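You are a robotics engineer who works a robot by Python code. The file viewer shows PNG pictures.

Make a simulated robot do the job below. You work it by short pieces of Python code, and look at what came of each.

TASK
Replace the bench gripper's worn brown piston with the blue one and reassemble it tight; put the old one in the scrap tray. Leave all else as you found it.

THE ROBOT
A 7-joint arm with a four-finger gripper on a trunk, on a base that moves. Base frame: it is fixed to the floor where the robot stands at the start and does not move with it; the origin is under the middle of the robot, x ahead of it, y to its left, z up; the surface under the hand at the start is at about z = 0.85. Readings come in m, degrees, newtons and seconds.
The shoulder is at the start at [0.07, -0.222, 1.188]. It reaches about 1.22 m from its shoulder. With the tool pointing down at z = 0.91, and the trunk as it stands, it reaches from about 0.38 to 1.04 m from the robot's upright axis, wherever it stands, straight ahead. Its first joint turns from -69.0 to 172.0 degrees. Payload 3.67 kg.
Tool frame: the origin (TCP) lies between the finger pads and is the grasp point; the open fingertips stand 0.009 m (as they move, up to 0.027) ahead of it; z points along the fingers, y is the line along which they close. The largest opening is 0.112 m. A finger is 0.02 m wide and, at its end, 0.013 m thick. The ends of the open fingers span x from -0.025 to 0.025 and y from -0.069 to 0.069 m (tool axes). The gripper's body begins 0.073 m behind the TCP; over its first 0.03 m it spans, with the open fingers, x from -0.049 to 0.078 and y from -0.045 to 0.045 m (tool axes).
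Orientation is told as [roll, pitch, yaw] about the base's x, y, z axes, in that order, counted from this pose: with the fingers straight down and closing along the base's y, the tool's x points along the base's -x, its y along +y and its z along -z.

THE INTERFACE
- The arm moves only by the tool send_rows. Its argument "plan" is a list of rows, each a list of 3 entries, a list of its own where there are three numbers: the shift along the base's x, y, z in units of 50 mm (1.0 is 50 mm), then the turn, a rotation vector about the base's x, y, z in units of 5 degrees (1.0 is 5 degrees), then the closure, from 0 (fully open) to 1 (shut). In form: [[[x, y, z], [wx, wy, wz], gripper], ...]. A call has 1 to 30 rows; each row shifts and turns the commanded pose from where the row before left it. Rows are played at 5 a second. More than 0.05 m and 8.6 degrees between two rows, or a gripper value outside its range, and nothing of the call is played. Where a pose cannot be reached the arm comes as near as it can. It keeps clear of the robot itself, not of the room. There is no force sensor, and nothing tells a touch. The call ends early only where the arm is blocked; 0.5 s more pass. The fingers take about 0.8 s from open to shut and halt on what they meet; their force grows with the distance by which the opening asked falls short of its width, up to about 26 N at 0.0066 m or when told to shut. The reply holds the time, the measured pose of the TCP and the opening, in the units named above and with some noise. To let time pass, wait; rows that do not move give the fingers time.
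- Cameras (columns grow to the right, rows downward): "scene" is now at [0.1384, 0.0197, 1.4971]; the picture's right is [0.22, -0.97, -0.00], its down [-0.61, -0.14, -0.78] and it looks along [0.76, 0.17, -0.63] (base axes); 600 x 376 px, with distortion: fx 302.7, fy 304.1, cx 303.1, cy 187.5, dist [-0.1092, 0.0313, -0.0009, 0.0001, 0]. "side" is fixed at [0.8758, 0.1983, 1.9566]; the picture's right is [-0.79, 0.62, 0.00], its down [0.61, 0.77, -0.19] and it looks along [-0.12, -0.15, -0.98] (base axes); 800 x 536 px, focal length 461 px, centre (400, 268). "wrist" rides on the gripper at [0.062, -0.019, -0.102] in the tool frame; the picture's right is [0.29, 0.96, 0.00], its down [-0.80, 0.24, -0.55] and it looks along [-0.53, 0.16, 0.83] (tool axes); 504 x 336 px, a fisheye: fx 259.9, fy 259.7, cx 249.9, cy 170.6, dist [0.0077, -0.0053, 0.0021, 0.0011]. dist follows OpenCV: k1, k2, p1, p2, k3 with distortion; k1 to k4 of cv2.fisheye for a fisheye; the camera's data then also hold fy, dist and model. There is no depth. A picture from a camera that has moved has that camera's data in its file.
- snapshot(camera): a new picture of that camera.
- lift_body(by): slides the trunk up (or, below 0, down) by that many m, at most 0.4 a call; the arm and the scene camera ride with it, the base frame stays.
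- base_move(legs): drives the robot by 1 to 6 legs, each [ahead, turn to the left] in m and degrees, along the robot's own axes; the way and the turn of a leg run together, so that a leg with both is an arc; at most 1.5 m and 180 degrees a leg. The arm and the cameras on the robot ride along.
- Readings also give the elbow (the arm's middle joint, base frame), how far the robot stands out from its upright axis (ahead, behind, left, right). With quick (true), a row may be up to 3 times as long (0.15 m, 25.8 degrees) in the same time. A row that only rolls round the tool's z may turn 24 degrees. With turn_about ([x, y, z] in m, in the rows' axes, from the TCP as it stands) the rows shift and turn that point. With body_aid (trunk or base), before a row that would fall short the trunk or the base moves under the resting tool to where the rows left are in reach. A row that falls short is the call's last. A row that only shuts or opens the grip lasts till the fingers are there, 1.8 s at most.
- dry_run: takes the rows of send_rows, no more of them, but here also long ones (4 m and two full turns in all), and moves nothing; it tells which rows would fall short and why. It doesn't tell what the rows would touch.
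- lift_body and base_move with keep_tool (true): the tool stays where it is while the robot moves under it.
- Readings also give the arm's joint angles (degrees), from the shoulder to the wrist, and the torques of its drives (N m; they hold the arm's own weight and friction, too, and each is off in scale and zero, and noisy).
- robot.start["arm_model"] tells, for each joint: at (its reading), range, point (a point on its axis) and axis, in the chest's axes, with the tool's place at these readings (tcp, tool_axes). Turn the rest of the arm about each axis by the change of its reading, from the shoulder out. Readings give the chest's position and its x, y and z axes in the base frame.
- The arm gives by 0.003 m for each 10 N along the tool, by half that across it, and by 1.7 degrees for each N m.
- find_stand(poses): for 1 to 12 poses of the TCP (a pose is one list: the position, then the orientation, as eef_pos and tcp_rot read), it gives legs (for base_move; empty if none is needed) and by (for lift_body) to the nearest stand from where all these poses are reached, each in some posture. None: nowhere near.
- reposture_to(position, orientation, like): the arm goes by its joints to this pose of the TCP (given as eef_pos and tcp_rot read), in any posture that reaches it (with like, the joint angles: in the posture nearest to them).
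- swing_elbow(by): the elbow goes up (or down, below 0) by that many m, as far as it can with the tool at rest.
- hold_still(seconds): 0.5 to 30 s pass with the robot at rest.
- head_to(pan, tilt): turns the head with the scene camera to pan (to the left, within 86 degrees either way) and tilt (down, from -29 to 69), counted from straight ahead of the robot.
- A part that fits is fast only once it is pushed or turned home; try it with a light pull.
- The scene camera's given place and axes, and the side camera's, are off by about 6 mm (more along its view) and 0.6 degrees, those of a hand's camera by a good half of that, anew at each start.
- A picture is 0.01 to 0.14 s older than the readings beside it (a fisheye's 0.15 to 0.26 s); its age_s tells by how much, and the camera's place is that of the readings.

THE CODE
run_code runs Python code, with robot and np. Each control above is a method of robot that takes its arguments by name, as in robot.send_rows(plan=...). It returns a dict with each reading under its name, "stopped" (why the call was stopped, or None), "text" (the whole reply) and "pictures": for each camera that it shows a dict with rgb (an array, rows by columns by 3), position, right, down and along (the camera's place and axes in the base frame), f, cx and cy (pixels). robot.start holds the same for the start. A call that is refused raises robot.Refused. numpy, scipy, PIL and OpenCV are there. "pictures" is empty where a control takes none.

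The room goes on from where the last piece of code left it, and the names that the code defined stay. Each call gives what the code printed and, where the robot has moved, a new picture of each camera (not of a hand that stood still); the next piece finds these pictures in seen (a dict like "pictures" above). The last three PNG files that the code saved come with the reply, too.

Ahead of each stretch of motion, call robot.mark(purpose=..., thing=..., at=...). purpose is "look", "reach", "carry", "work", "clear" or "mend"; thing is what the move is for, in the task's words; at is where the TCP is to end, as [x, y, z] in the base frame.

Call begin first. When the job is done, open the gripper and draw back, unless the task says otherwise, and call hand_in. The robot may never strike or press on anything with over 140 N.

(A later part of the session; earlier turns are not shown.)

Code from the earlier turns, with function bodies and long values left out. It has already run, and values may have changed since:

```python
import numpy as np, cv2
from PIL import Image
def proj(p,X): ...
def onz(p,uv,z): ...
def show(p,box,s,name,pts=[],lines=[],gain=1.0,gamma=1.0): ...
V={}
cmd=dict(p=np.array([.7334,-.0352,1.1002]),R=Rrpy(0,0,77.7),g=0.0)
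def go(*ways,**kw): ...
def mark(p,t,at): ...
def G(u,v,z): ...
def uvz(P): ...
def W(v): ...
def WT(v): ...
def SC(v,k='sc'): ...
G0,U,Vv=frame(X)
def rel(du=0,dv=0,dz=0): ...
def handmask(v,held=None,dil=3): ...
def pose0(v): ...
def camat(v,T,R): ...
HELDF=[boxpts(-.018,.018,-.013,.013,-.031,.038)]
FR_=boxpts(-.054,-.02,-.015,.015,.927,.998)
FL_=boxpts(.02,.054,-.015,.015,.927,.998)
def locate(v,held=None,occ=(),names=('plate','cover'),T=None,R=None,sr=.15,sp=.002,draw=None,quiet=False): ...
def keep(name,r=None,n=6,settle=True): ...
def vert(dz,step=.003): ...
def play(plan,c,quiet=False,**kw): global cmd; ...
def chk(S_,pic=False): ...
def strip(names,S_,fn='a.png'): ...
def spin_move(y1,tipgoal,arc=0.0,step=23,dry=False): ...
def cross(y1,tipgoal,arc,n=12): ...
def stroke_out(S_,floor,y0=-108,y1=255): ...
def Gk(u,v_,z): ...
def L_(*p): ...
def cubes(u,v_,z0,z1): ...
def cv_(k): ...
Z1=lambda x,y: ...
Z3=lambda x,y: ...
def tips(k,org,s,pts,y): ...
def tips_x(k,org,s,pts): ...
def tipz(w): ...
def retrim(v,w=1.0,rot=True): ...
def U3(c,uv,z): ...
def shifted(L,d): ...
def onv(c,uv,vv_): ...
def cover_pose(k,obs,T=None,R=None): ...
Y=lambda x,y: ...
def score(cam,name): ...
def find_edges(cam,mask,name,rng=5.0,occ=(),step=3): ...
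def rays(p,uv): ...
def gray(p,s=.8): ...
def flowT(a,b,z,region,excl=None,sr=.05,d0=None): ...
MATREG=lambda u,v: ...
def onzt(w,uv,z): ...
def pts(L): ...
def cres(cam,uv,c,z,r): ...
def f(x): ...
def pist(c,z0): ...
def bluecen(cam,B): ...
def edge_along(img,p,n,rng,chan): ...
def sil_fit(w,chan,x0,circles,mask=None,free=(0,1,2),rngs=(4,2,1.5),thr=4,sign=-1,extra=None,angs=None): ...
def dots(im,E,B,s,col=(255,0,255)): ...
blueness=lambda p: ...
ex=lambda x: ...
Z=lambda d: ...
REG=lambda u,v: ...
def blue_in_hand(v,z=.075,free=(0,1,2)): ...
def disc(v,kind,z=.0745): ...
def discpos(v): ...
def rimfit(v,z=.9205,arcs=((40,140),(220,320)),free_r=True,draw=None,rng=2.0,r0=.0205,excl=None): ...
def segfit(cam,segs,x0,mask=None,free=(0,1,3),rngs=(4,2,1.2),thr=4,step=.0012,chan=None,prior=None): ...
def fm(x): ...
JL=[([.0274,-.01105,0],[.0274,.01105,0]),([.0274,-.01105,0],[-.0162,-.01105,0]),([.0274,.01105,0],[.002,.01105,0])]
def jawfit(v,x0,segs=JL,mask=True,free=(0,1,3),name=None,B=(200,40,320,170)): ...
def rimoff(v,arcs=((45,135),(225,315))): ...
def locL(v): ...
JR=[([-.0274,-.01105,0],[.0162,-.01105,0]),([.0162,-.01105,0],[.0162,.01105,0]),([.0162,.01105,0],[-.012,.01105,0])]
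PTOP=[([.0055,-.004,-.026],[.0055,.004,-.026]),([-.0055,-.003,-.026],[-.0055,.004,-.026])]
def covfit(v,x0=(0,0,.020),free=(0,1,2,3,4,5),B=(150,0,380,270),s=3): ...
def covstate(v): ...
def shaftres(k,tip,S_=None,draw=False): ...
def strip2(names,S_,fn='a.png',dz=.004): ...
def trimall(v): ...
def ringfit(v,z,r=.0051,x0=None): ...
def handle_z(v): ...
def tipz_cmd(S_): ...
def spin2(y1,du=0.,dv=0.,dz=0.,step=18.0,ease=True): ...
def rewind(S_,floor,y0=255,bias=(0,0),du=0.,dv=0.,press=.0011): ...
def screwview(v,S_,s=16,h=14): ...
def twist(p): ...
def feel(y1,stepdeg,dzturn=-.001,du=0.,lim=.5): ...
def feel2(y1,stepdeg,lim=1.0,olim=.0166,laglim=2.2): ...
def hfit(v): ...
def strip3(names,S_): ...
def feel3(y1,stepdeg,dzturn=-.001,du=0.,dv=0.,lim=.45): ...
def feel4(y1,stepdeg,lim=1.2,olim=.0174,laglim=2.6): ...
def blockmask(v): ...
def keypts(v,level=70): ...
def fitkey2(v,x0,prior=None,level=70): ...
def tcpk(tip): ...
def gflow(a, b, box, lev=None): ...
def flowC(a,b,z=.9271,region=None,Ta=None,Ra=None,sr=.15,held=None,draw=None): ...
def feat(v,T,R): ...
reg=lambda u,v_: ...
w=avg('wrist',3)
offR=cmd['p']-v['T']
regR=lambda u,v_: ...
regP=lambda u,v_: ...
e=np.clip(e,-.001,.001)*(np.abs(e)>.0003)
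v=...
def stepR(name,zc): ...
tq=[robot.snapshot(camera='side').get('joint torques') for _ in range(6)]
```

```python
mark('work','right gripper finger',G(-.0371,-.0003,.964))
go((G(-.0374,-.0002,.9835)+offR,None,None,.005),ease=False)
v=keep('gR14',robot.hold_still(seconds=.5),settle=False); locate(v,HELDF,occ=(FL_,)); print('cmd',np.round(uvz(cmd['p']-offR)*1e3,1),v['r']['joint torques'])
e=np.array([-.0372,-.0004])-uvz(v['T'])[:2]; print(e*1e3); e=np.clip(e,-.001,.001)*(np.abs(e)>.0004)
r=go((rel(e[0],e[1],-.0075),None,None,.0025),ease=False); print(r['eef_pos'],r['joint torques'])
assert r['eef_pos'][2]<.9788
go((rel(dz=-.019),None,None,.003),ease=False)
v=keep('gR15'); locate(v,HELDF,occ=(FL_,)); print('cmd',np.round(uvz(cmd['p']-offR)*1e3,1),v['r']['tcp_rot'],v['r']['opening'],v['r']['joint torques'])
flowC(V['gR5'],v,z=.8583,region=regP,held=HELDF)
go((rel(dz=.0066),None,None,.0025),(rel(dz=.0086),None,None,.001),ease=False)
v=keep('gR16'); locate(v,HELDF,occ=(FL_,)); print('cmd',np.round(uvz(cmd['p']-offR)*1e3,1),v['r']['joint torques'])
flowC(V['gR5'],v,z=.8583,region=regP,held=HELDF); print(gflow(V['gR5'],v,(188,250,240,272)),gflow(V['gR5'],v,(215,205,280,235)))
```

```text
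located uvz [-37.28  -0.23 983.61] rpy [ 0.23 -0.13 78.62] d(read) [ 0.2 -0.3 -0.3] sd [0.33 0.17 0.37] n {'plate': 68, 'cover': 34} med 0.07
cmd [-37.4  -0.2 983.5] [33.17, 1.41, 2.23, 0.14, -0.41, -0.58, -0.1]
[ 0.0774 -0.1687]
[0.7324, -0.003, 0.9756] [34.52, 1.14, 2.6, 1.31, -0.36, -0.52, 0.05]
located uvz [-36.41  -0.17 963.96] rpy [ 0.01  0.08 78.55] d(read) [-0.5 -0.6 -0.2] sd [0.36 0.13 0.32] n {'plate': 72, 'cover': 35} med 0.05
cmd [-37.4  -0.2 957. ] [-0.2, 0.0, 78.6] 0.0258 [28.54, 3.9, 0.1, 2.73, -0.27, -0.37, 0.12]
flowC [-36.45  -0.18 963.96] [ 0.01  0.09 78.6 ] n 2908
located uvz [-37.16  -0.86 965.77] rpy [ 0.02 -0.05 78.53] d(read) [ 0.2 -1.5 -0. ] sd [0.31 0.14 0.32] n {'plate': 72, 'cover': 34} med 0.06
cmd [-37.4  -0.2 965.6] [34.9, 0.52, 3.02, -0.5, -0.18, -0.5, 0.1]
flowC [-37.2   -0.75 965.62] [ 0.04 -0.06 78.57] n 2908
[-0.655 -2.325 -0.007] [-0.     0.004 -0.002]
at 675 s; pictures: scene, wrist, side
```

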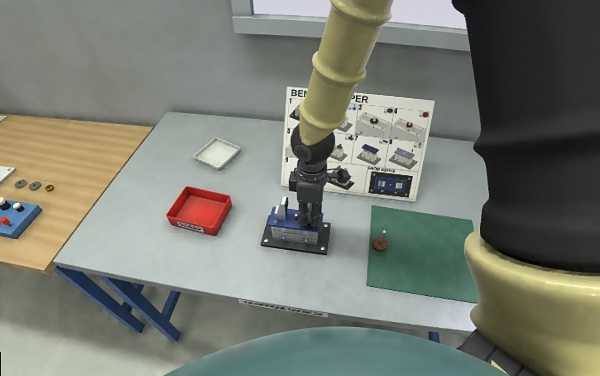

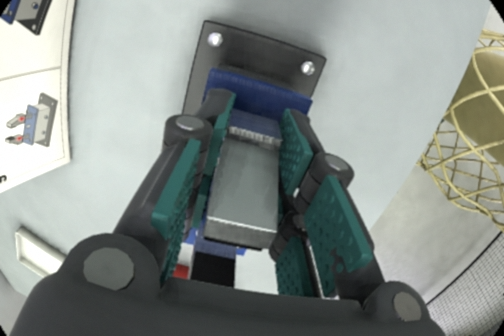

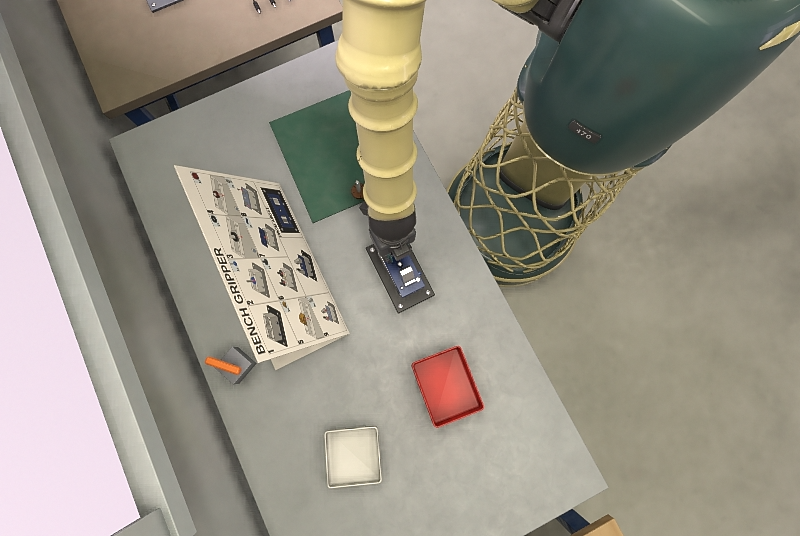

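```python
print([k for k in V if not k.startswith(('ks','g','k','f'))])
print(PTOP,JL,JR)
V['gL8']=dict(w=w,r=dict(opening=.0504))
cand=[]
for k,v in V.items():
    if 'T' not in v: continue
    c=camat(v,v['T'],v['R']); p=proj(c,G(-.0385,0,.9465))[0]
    if 15<p[0]<490 and 10<p[1]<320:
        try:
            m=handmask(v,None)
        except Exception as e: continue
        if not m[int(p[1]),int(p[0])]: cand.append((k,np.round(p).astype(int).tolist(),int(np.linalg.norm(c['position']-G(-.0385,0,.9465))*1e3)))
print(cand)
```

```text
['start', 'rep', 'in1', 'in2', 'in3', 'c0', 'c1', 'c2', 'c3', 'c4', 'c5', 'c6', 'c7', 'c8', 'j0', 'j1', 'j2', 'j3', 'j4', 'j5', 'j6', 'j7', 'j8', 'j9', 'j10', 'j11', 'j12', 'j13', 'j14', 'p0', 'p1', 'p2', 'p3', 'p4', 'p5', 'p6', 'p7', 'w0', 'w1', 'w2', 'w3', 'w4', 'w5', 'w6', 'b0', 'b1', 'b2', 'b3', 'b4', 'b5', 's0', 's1', 's2', 's3', 's4', 's5', 's6', 's7', 'w7', 'w8', 'w9', 'w10', 'w11', 'b6', 'b7', 'b8', 'b9', 'b10', 'b11', 'b12', 'b13', 'b14', 'b15', 'b16', 'b17', 'b18', 'b19', 'j15', 'j16', 'j17', 'j18', 'j19', 'j20', 'j21', 'j22', 'j23', 'j24', 'j25', 'j26', 'j27', 'j28', 'c9', 'c10', 'c11', 'c12', 'c13', 'c14', 'c15', 'c16', 'c17']
[([0.0055, -0.004, -0.026], [0.0055, 0.004, -0.026]), ([-0.0055, -0.003, -0.026], [-0.0055, 0.004, -0.026])] [([0.0274, -0.01105, 0], [0.0274, 0.01105, 0]), ([0.0274, -0.01105, 0], [-0.0162, -0.01105, 0]), ([0.0274, 0.01105, 0], [0.002, 0.01105, 0])] [([-0.0274, -0.01105, 0], [0.0162, -0.01105, 0]), ([0.0162, -0.01105, 0], [0.0162, 0.01105, 0]), ([0.0162, 0.01105, 0], [-0.012, 0.01105, 0])]
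[('in1', [246, 112], 265), ('in2', [257, 103], 194), ('fR_pre', [244, 148], 131), ('fR_grip', [246, 147], 130), ('fR_pull', [247, 139], 141), ('fR_up', [239, 137], 186), ('in3', [273, 28], 189), ('ks1', [145, 102], 232), ('ks1b', [145, 98], 230), ('ks2', [141, 97], 225), ('ks3', [140, 98], 221), ('ks4', [139, 99], 219), ('ks5', [159, 26], 203), ('ks6', [345, 37], 204), ('ks25', [224, 81], 207), ('ks27', [235, 73], 196), ('ks28', [251, 70], 196), ('ks29', [224, 82], 198), ('ks30', [223, 80], 208), ('ks32', [224, 82], 199), ('ks33', [225, 81], 208), ('ks35', [224, 82], 200), ('ks36', [225, 80], 208), ('ks37', [224, 82], 208), ('c0', [270, 87], 117), ('c1', [275, 88], 100), ('c2', [274, 87], 101), ('c3', [273, 82], 105), ('c4', [275, 80], 109), ('j0', [241, 156], 156), ('j1', [235, 182], 131), ('p0', [276, 42], 131), ('p1', [286, 51], 101), ('p2', [286, 52], 102), ('p3', [284, 49], 111), ('p4', [273, 39], 168), ('b7', [276, 41], 151), ('b8', [274, 42], 147), ('b9', [276, 42], 144), ('b10', [275, 42], 144), ('b11', [275, 42], 144), ('b12', [273, 41], 143), ('b13', [277, 43], 134), ('b14', [277, 46], 124), ('b15', [281, 46], 119), ('b16', [282, 46], 115), ('b17', [284, 49], 110), ('b18', [286, 52], 102), ('b19', [277, 44], 132), ('j28', [240, 156], 157), ('c11', [268, 72], 131), ('c12', [270, 76], 121), ('c13', [273, 84], 113), ('c14', [273, 84], 110), ('c15', [275, 88], 103), ('c16', [274, 87], 101), ('c17', [270, 78], 125), ('ks46', [348, 93], 236), ('ks67', [355, 92], 218), ('ks68', [355, 78], 215), ('ks73', [224, 79], 214), ('gR3', [247, 131], 150), ('gR4', [246, 139], 139), ('gR5', [247, 149], 129), ('gR6', [247, 146], 131), ('gR7', [246, 145], 132), ('gR8', [247, 132], 147), ('gR9', [246, 138], 139), ('gR10', [247, 148], 129), ('gR11', [247, 148], 129), ('gR12', [246, 148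], 130), ('gR13', [247, 146], 132), ('gR14', [247, 133], 147), ('gR15', [247, 148], 129), ('gR16', [246, 147], 131)]
at 675 s; pictures: none, as the robot has not moved
```

```python
def rect(v,z,u0,u1,v0,v1,s=14,gamma=.7):
    c=camat(v,v['T'],v['R']); us=np.arange(u0,u1,1e-3/s); vs=np.arange(v1,v0,-1e-3/s)
    UU,VV=np.meshgrid(us,vs); P=G0[:2]; P=np.c_[(G0[0]+UU*U[0]+VV*Vv[0]).ravel(),(G0[1]+UU*U[1]+VV*Vv[1]).ravel(),np.full(UU.size,z)]
    uv=proj(c,P).reshape(UU.shape+(2,)).astype(np.float32)
    im=cv2.remap(v['w']['rgb'],uv[...,0],uv[...,1],cv2.INTER_CUBIC); im=np.ascontiguousarray((255*(im/255.)**gamma).astype(np.uint8))
    return im,lambda u,v_:(int((u-u0)*1e3*s),int((v1-v_)*1e3*s))
ims=[]
for k in ['in3','c0','c1','c2','c11','c15','c16','c17']:
    im,f=rect(V[k],.9465,-.055,-.023,-.016,.016)
    cv2.rectangle(im,f(-.044,.006),f(-.033,-.006),(255,0,0),1); cv2.putText(im,k,(5,20),0,.7,(255,255,0),2); ims.append(im[:448,:448])
Image.fromarray(np.vstack([np.hstack(ims[:4]),np.hstack(ims[4:])])).save('a.png')
ims=[]
for k in ['fL_pre','fL_grip','fL_pull','ks25','gL3','gL4','gL5','ks73']:
    im,f=rect(V[k],.9465,-.055,-.023,-.016,.016)
    cv2.rectangle(im,f(-.044,.006),f(-.033,-.006),(255,0,0),1); cv2.putText(im,k,(5,20),0,.7,(255,255,0),2); ims.append(im[:448,:448])
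Image.fromarray(np.vstack([np.hstack(ims[:4]),np.hstack(ims[4:])])).save('b.png')
```

```text
at 675 s; pictures: a.png, b.png
```

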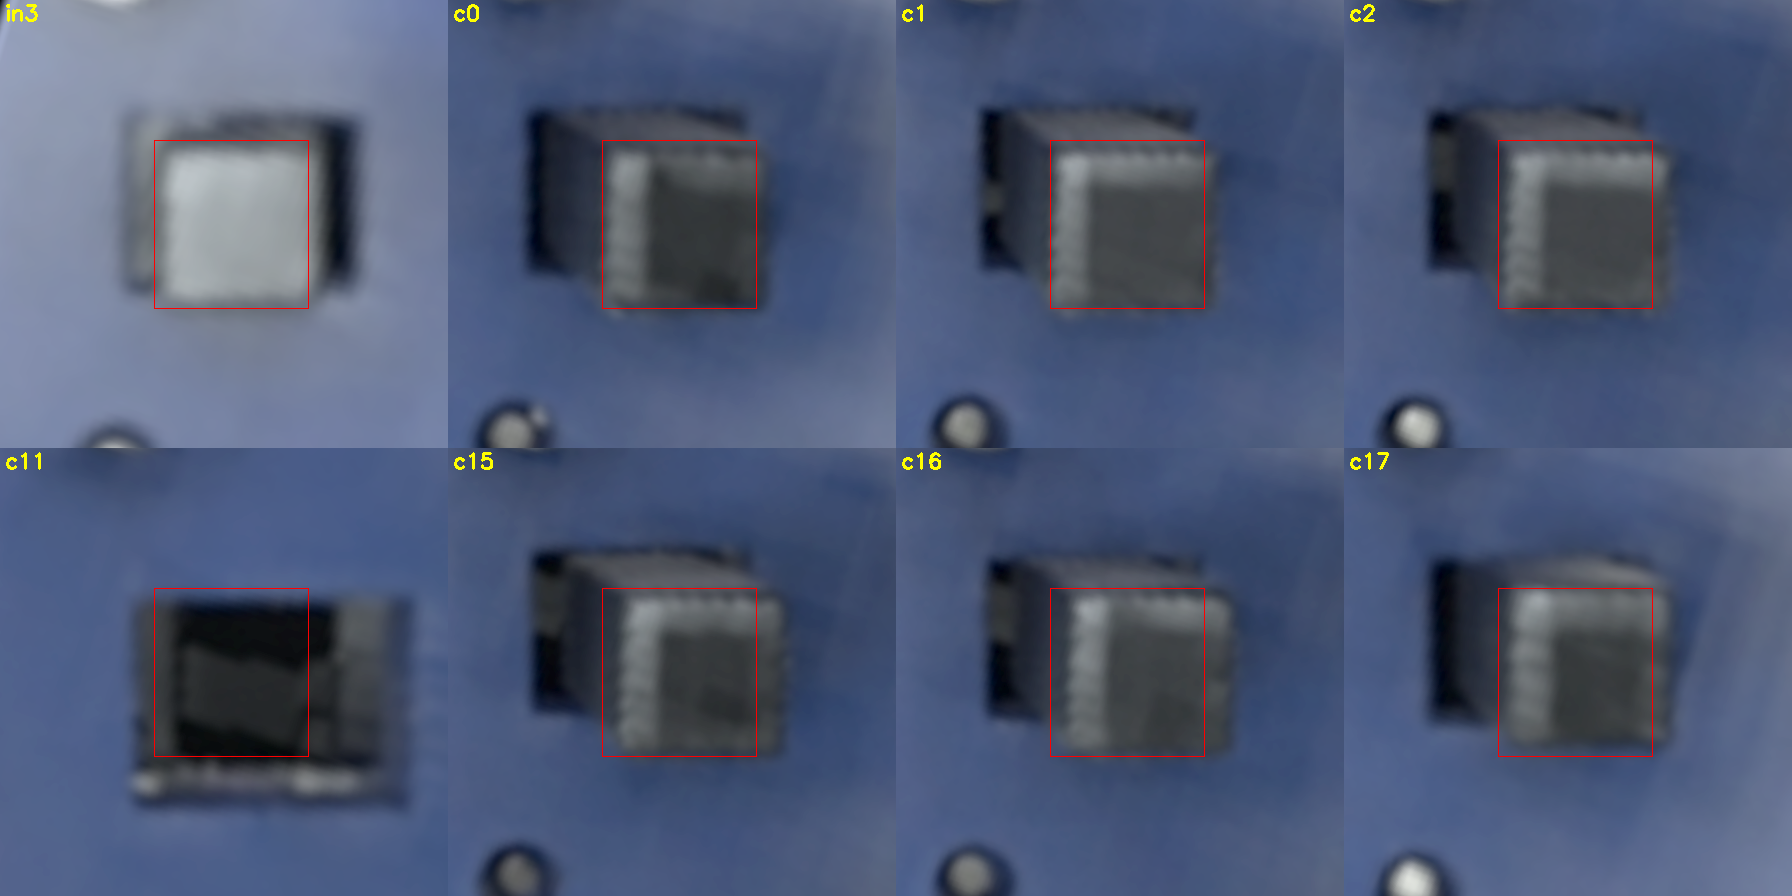

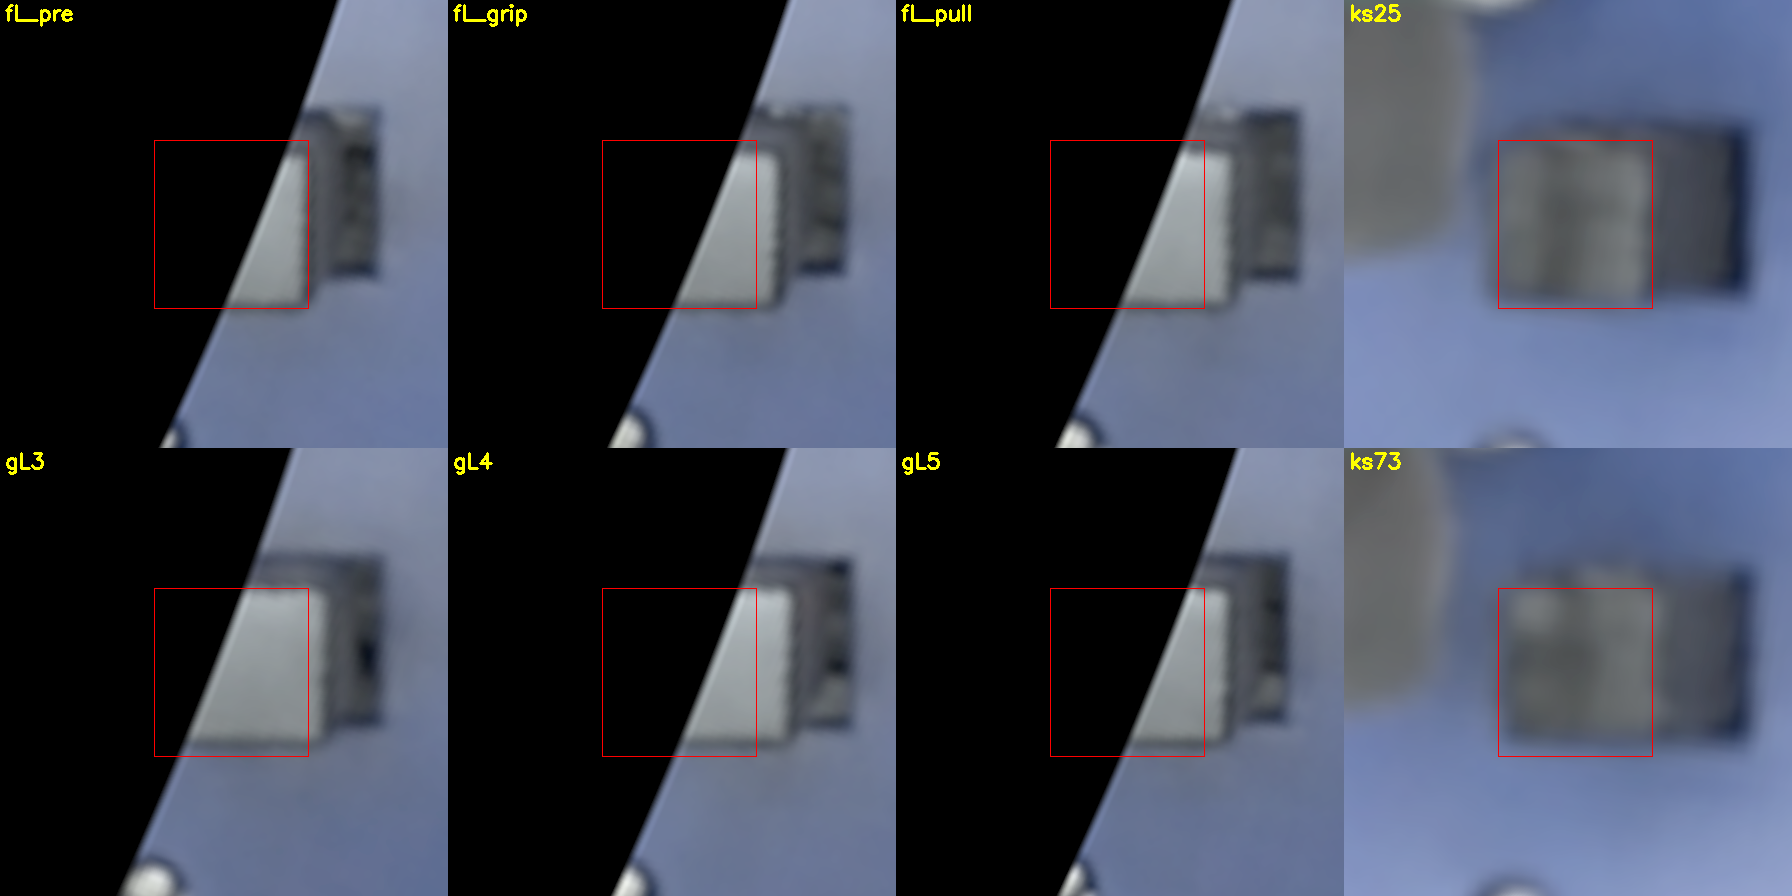

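```python
mark('work','right gripper finger',G(-.0361,.0001,.964))
go((G(-.0372,-.0001,.975)+offR,None,None,.005),(G(-.0364,.00035,.9840)+offR,None,None,.005),ease=False)
v=keep('gR17',robot.hold_still(seconds=.5),settle=False); locate(v,HELDF,occ=(FL_,)); print('cmd',np.round(uvz(cmd['p']-offR)*1e3,1),v['r']['joint torques'])
e=np.array([-.0361,.0002])-uvz(v['T'])[:2]; print(e*1e3); e=np.clip(e,-.001,.001)*(np.abs(e)>.0003)
r=go((rel(e[0],e[1],-.008),None,None,.0025),ease=False); print(r['eef_pos'],r['joint torques'])
assert r['eef_pos'][2]<.9785
go((rel(dz=-.018),None,None,.003),ease=False)
v=keep('gR18'); locate(v,HELDF,occ=(FL_,)); print('cmd',np.round(uvz(cmd['p']-offR)*1e3,1),v['r']['tcp_rot'],v['r']['opening'],v['r']['joint torques'])
flowC(V['gR5'],v,z=.8583,region=regP,held=HELDF)
z1=stepR('gR19',.9643)
```

```text
located uvz [-36.6    0.61 984.19] rpy [ 0.22 -0.21 78.57] d(read) [ 0.9 -0.9 -0.7] sd [0.32 0.18 0.38] n {'plate': 67, 'cover': 35} med 0.07
cmd [-36.4   0.4 984. ] [34.17, 2.55, 2.42, -0.07, -0.4, -0.5, 0.1]
[ 0.5031 -0.4055]
[0.7352, -0.0019, 0.9768] [34.56, 1.44, 1.46, -2.15, -0.4, -0.58, 0.19]
located uvz [-35.96  -0.18 964.09] rpy [ 0.11  0.06 78.56] d(read) [ 0.4 -0.6 -0.5] sd [0.28 0.13 0.32] n {'plate': 72, 'cover': 36} med 0.07
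cmd [-35.9  -0.1 958. ] [-0.1, 0.0, 78.7] 0.0258 [29.72, 1.96, 0.75, 0.43, -0.37, -0.37, -0.11]
flowC [-35.99  -0.06 963.92] [ 0.14  0.06 78.54] n 2908
flowC [-36.2   -0.27 964.06] [-0.   -0.12 78.57] n 2908
gR19 cmd z 0.9643 loc z 964.25 read 0.9638 [35.64, 1.66, 2.9, 0.51, -0.17, -0.82, -0.11] [ 0.072 -1.332  0.001]
at 681 s; pictures: scene, wrist, side
```

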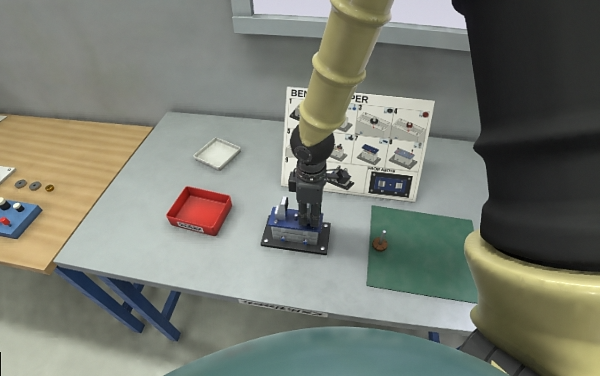

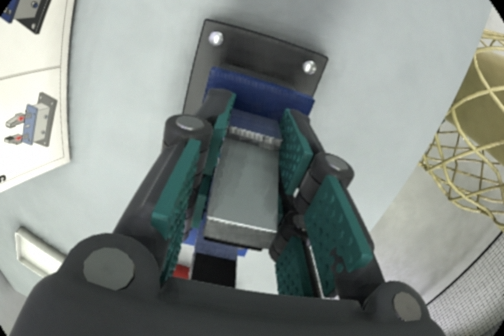

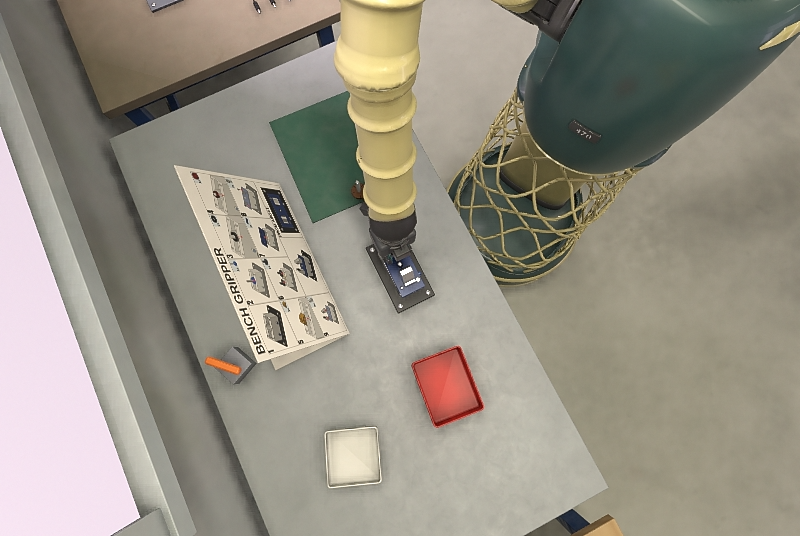

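```python
z2=stepR('gR20',.9654)
TQ=np.array([robot.hold_still(seconds=.5)['joint torques'] for _ in range(2)]); print(TQ)
```

```text
flowC [-35.79  -0.25 964.62] [-0.01  0.06 78.6 ] n 2908
gR20 cmd z 0.9654 loc z 964.70 read 0.965 [35.38, 1.97, 4.11, 1.77, -0.08, -0.76, -0.01] [ 0.148 -1.953  0.004]
[[35.59  1.22  3.28  0.69  0.03 -0.67  0.13]
 [35.98  2.46  4.39 -0.08  0.   -0.63 -0.22]]
at 683 s; pictures: scene, wrist, side
```

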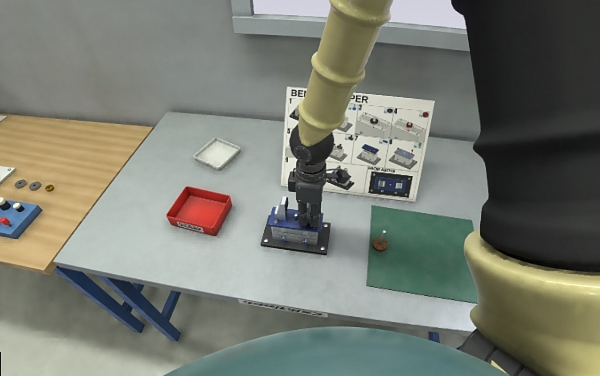

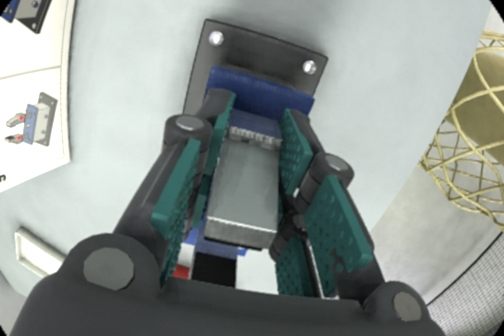

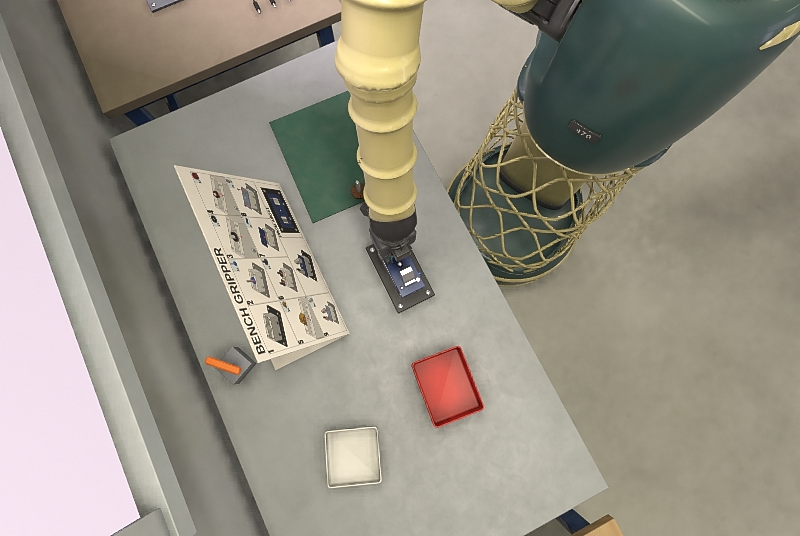

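```python
z3=stepR('gR21',.9658)
for k in ['gR12','gR20','gR16','gR6']: print(k,gflow(V[k],V['gR21'],(188,250,240,272)),gflow(V[k],V['gR21'],(200,25,325,85)))
```

```text
flowC [-35.86  -0.22 964.61] [ 0.05 -0.01 78.58] n 2908
gR21 cmd z 0.9658 loc z 964.74 read 0.965 [38.04, 1.86, 3.74, 0.56, -0.02, -0.86, 0.02] [ 0.23  -1.907  0.002]
gR12 [ 0.237 -1.082  0.007] [ 0.476 -1.59   0.002]
gR20 [ 0.108 -0.014 -0.002] [-0.085 -0.146  0.001]
gR16 [0.981 0.22  0.009] [ 1.071 -1.023  0.006]
gR6 [-0.005  0.386  0.008] [ 0.484 -0.652  0.006]
at 684 s; pictures: scene, wrist, side
```

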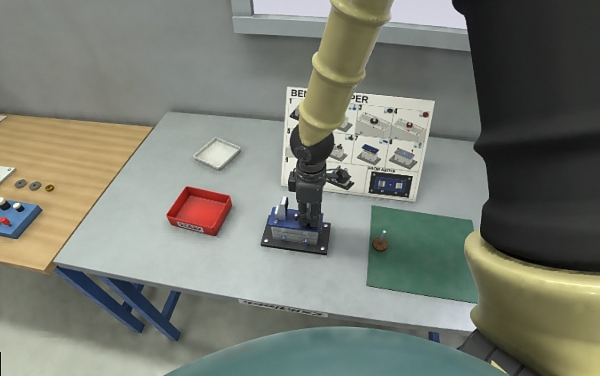

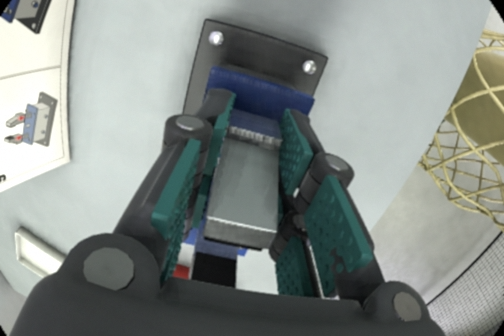

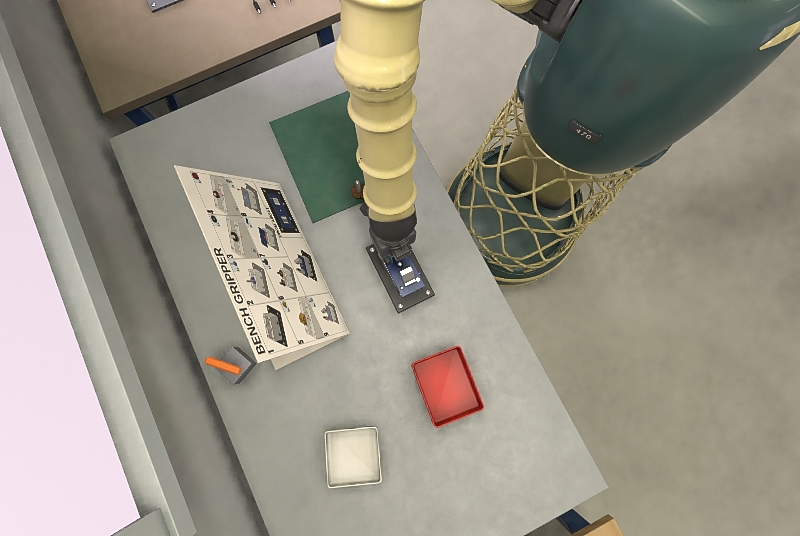

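```python
mark('clear','right gripper finger',G(-.08,0,.985))
go((rel(dz=-.0026),None,None,.002),(None,None,.55),ease=False)
go((rel(-.006,0,.010),None,None,.008),(G(-.085,0,.985),None,None,.02))
v=keep('gE0'); locate(v,None,occ=(FL_,FR_))
mark('reach','old brown piston',G(-.213,0,.9285))
go((G(-.19,0,.975),None,None,.03),(G(-.2125,0,.955),None,None,.015))
v=keep('o0'); print(np.round(uvz(np.array(v['r']['eef_pos']))*1e3,1),v['r']['tcp_rot'],v['r']['opening'])
T_,R_=pose0(v); c=camat(v,T_,R_)
th=np.linspace(0,2*np.pi,40)
ring=lambda z,r:[G(-.228+r*np.cos(t),r*np.sin(t),z) for t in th]
a=show(c,(190,50,320,180),6,None,lines=[ring(.919,.005),ring(.8653,.02)],gamma=.85); b=show(c,(190,50,320,180),6,None,gamma=.85)
Image.fromarray(np.hstack([a,b])).save('a.png')
Image.fromarray(np.hstack([show(SC(V['start']),(255,175,340,260),10,None),show(SC(v),(255,175,340,260),10,None)])).save('c.png')
```

```text
located uvz [-86.84   0.6  986.98] rpy [ 0.54  0.34 78.61] d(read) [ 0.7 -0.2  1. ] sd [0.32 0.54 0.65] n {'plate': 45, 'cover': 38} med 0.06
[-215.1    0.1  956.1] [0.3, 0.0, 78.6] 0.0504
at 689 s; pictures: scene, wrist, side, a.png, c.png
```

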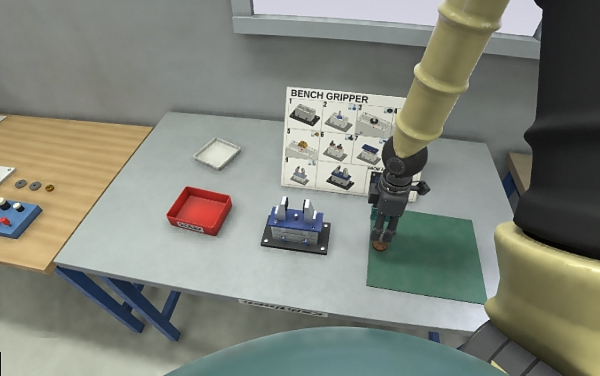

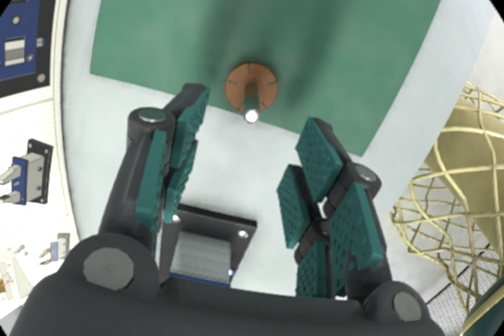

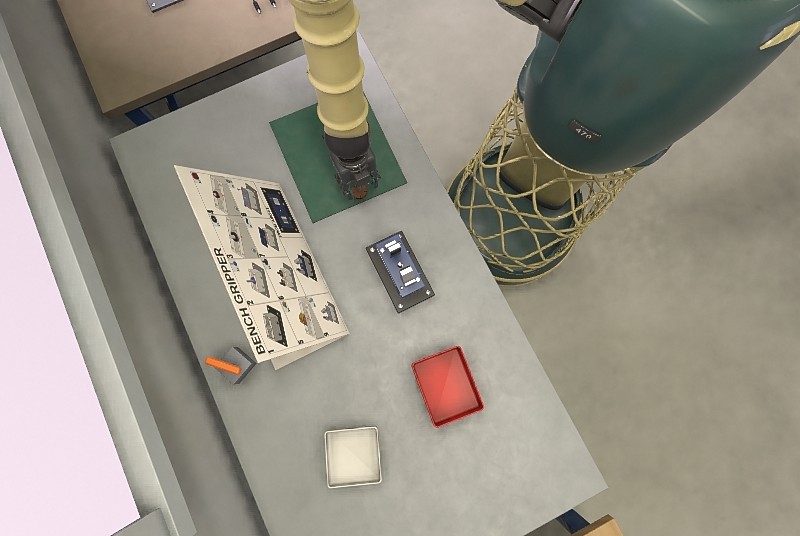

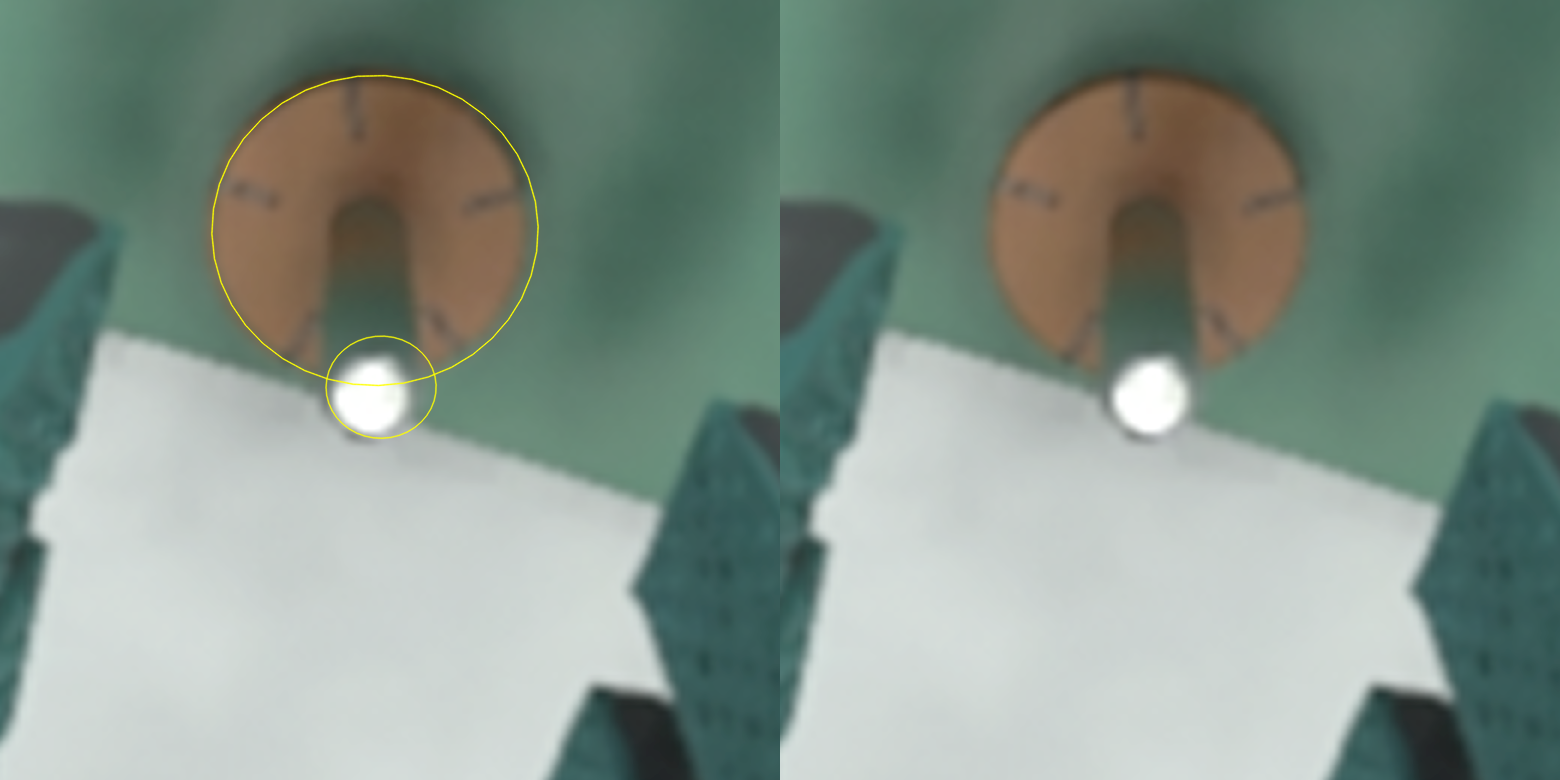

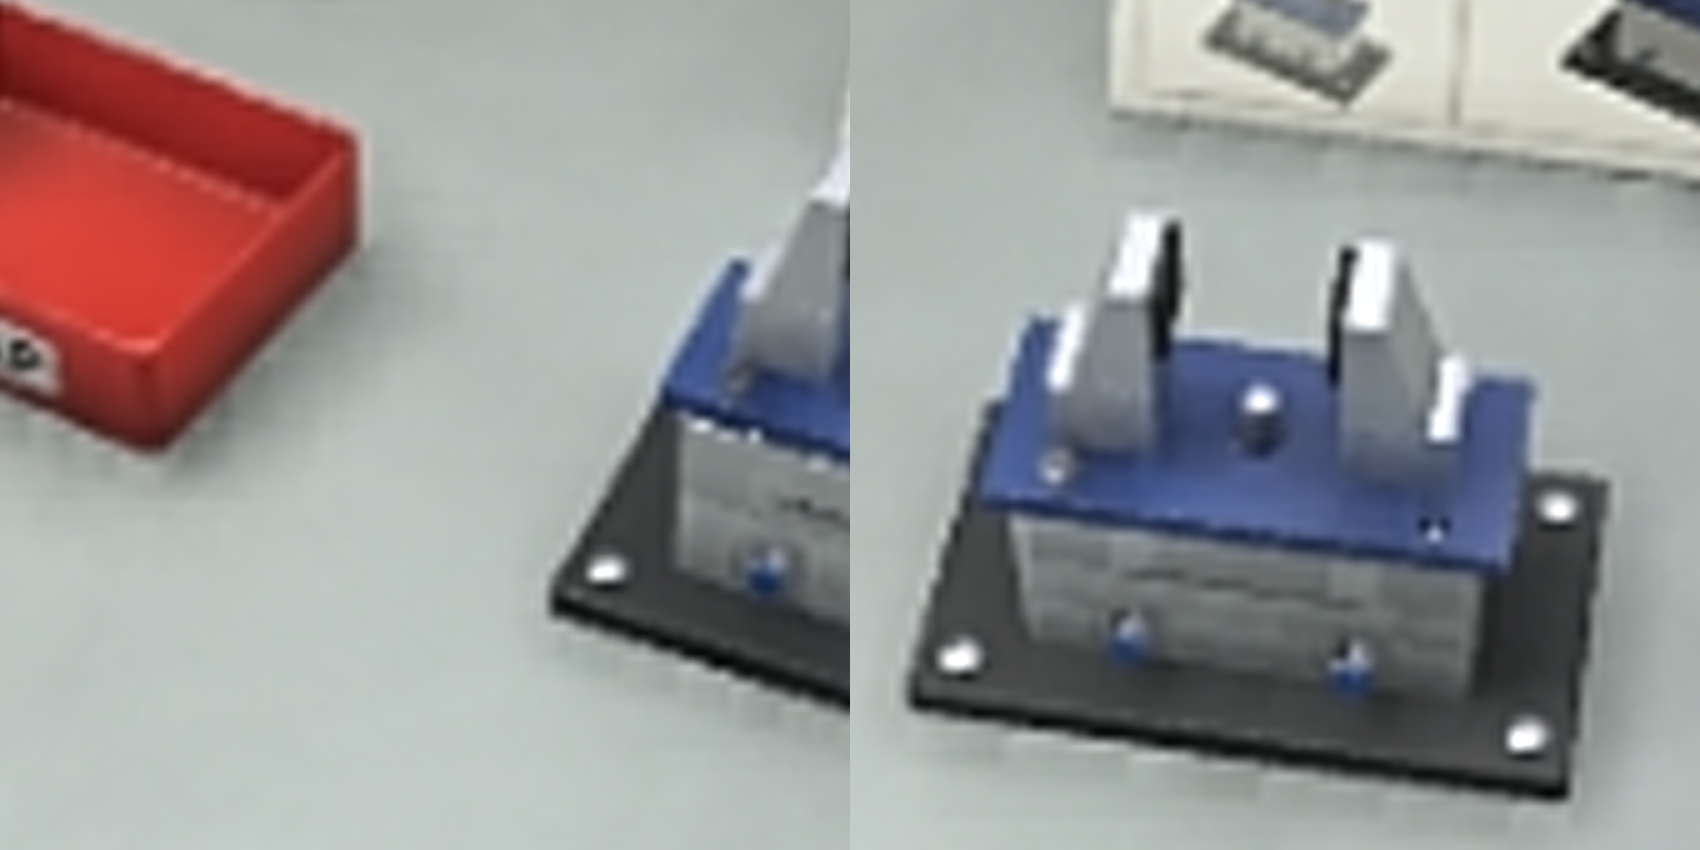

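```python
d_=SC(V['gR6'],'sd'); c_=SC(V['gR6'])
rim=[(130,235),(510,80),(718,590),(335,745)]; rim=[(395+x/8-.44,335+y/8-.44) for x,y in rim]
rs=[(1475,283),(1350,540),(970,440),(1133,208)]; rs=[(150+(x-840)/8-.44,160+y/8-.44) for x,y in rs]
for z in (.885,.895):
    print(z,[np.round(uvz(np.array(onz(d_,p,z)).reshape(-1,3)[0])[:2]*1e3).tolist() for p in rim],[np.round(uvz(np.array(onz(c_,p,z)).reshape(-1,3)[0])[:2]*1e3).tolist() for p in rs])
TC=np.mean([uvz(np.array(onz(d_,p,.89)).reshape(-1,3)[0]) for p in rim],0); print(TC)
assert .2<TC[0]<.35 and abs(TC[1])<.06
go((G(-.2105,.0007,.9205),None,.62,.012),(None,None,1.0))
v=keep('o1'); print(v['r']['opening'],np.round(uvz(np.array(v['r']['eef_pos']))*1e3,1))
assert .006<v['r']['opening']<.012
ut=TC[0]+.015
mark('carry','old brown piston',G(ut,TC[1],.9215))
go((rel(dz=.03),None,None,.015),(G(-.19,0,1.02),None,None),(G(-.12,0,1.082),None,None),(G(0,0,1.097),None,None,.04),(G(.14,0,1.082),None,None,.04),(G(ut-.025,TC[1],1.02),None,None,.04),(G(ut,TC[1],.975),None,None,.03))
v=keep('o2'); print(v['r']['opening'],np.round(uvz(np.array(v['r']['eef_pos']))*1e3,1),v['r']['joint torques'])
Image.fromarray(np.hstack([show(WT(V[k]),(190,50,330,190),6,None,gamma=.85) for k in ['o1','o2']])).save('a.png')
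```

```text
0.885 [[212.0, 75.0], [221.0, -42.0], [372.0, -29.0], [361.0, 86.0]] [[218.0, 80.0], [224.0, -37.0], [375.0, -20.0], [363.0, 95.0]]
0.895 [[212.0, 75.0], [221.0, -41.0], [370.0, -28.0], [359.0, 86.0]] [[213.0, 72.0], [219.0, -43.0], [368.0, -27.0], [356.0, 87.0]]
[0.291  0.0229 0.89  ]
0.01 [-211.2    0.6  921.4]
0.01 [306.6  22.3 976.5] [48.01, 13.55, 6.28, -5.26, -0.3, -0.66, -0.02]
at 698 s; pictures: scene, wrist, side, a.png
```

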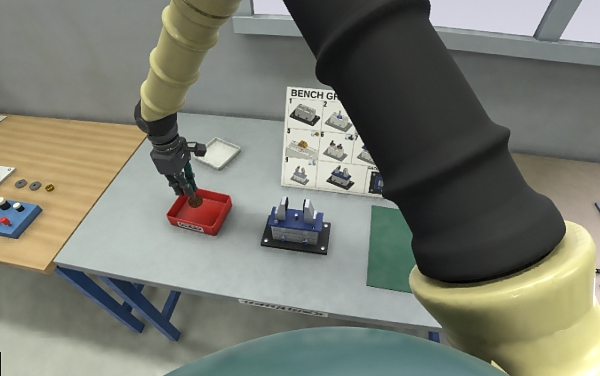

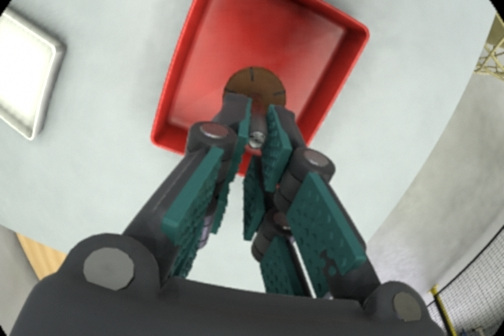

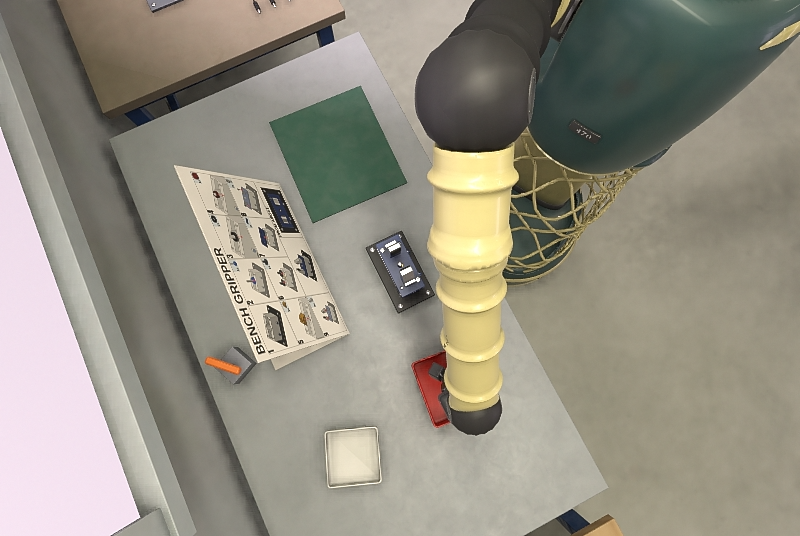

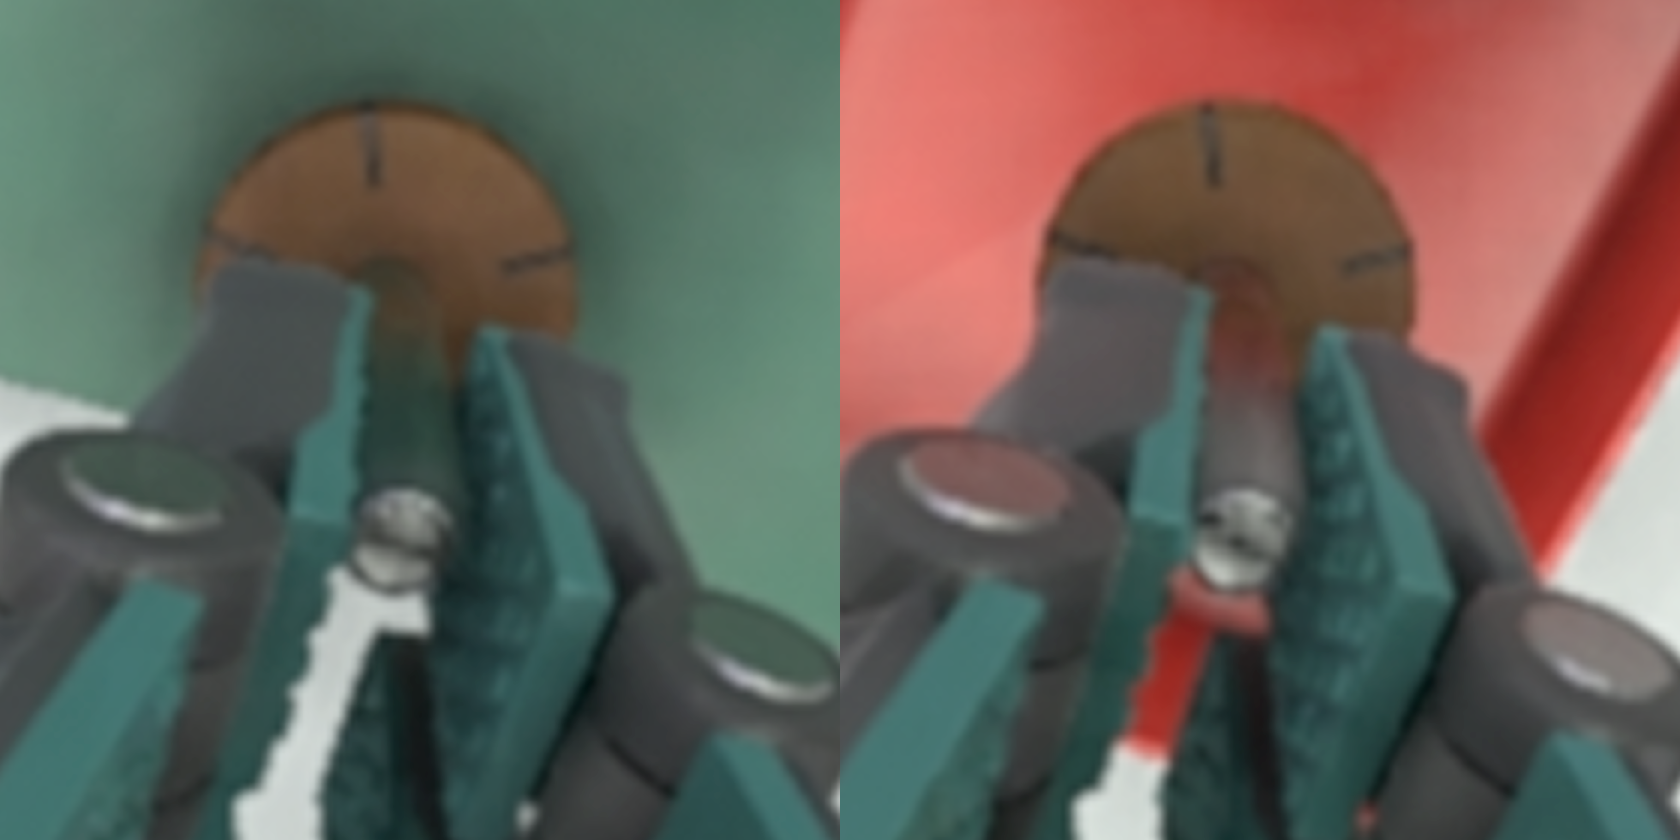

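```python
r=go((G(ut,TC[1],.930),None,None,.018),(G(ut,TC[1],.9187),None,None,.005),ease=False)
v=keep('o3',r,settle=False); print(np.round(uvz(np.array(v['r']['eef_pos']))*1e3,1),v['r']['joint torques'])
if v['r']['eef_pos'][2]<.9205 and v['r']['joint torques'][0]>46.5:
    r=go((rel(dz=-.0015),None,None,.002),ease=False); print('more',r['eef_pos'],r['joint torques'])
end=G(ut-.02,TC[1]-.04,1.09)
mark('clear','old brown piston',end)
go((None,None,.6),ease=False)
go((rel(dz=.045),None,.5,.018),(rel(0,-.005,.09),None,.25,.03),(end,None,0.0,.03))
v=keep('o4'); print(v['r']['eef_pos'],v['r']['opening'])
Image.fromarray(np.hstack([show(SC(v),(150,160,345,265),6,None)])).save('a.png')
Image.fromarray(show(WT(v),(130,0,400,200),4,None)).save('b.png')
```

```text
[304.4  22.8 921.9] [45.53, 14.11, 6.8, -4.24, -0.42, -0.38, -0.05]
[0.7827, 0.3143, 1.09] 0.1121
at 703 s; pictures: scene, wrist, side, a.png, b.png
```

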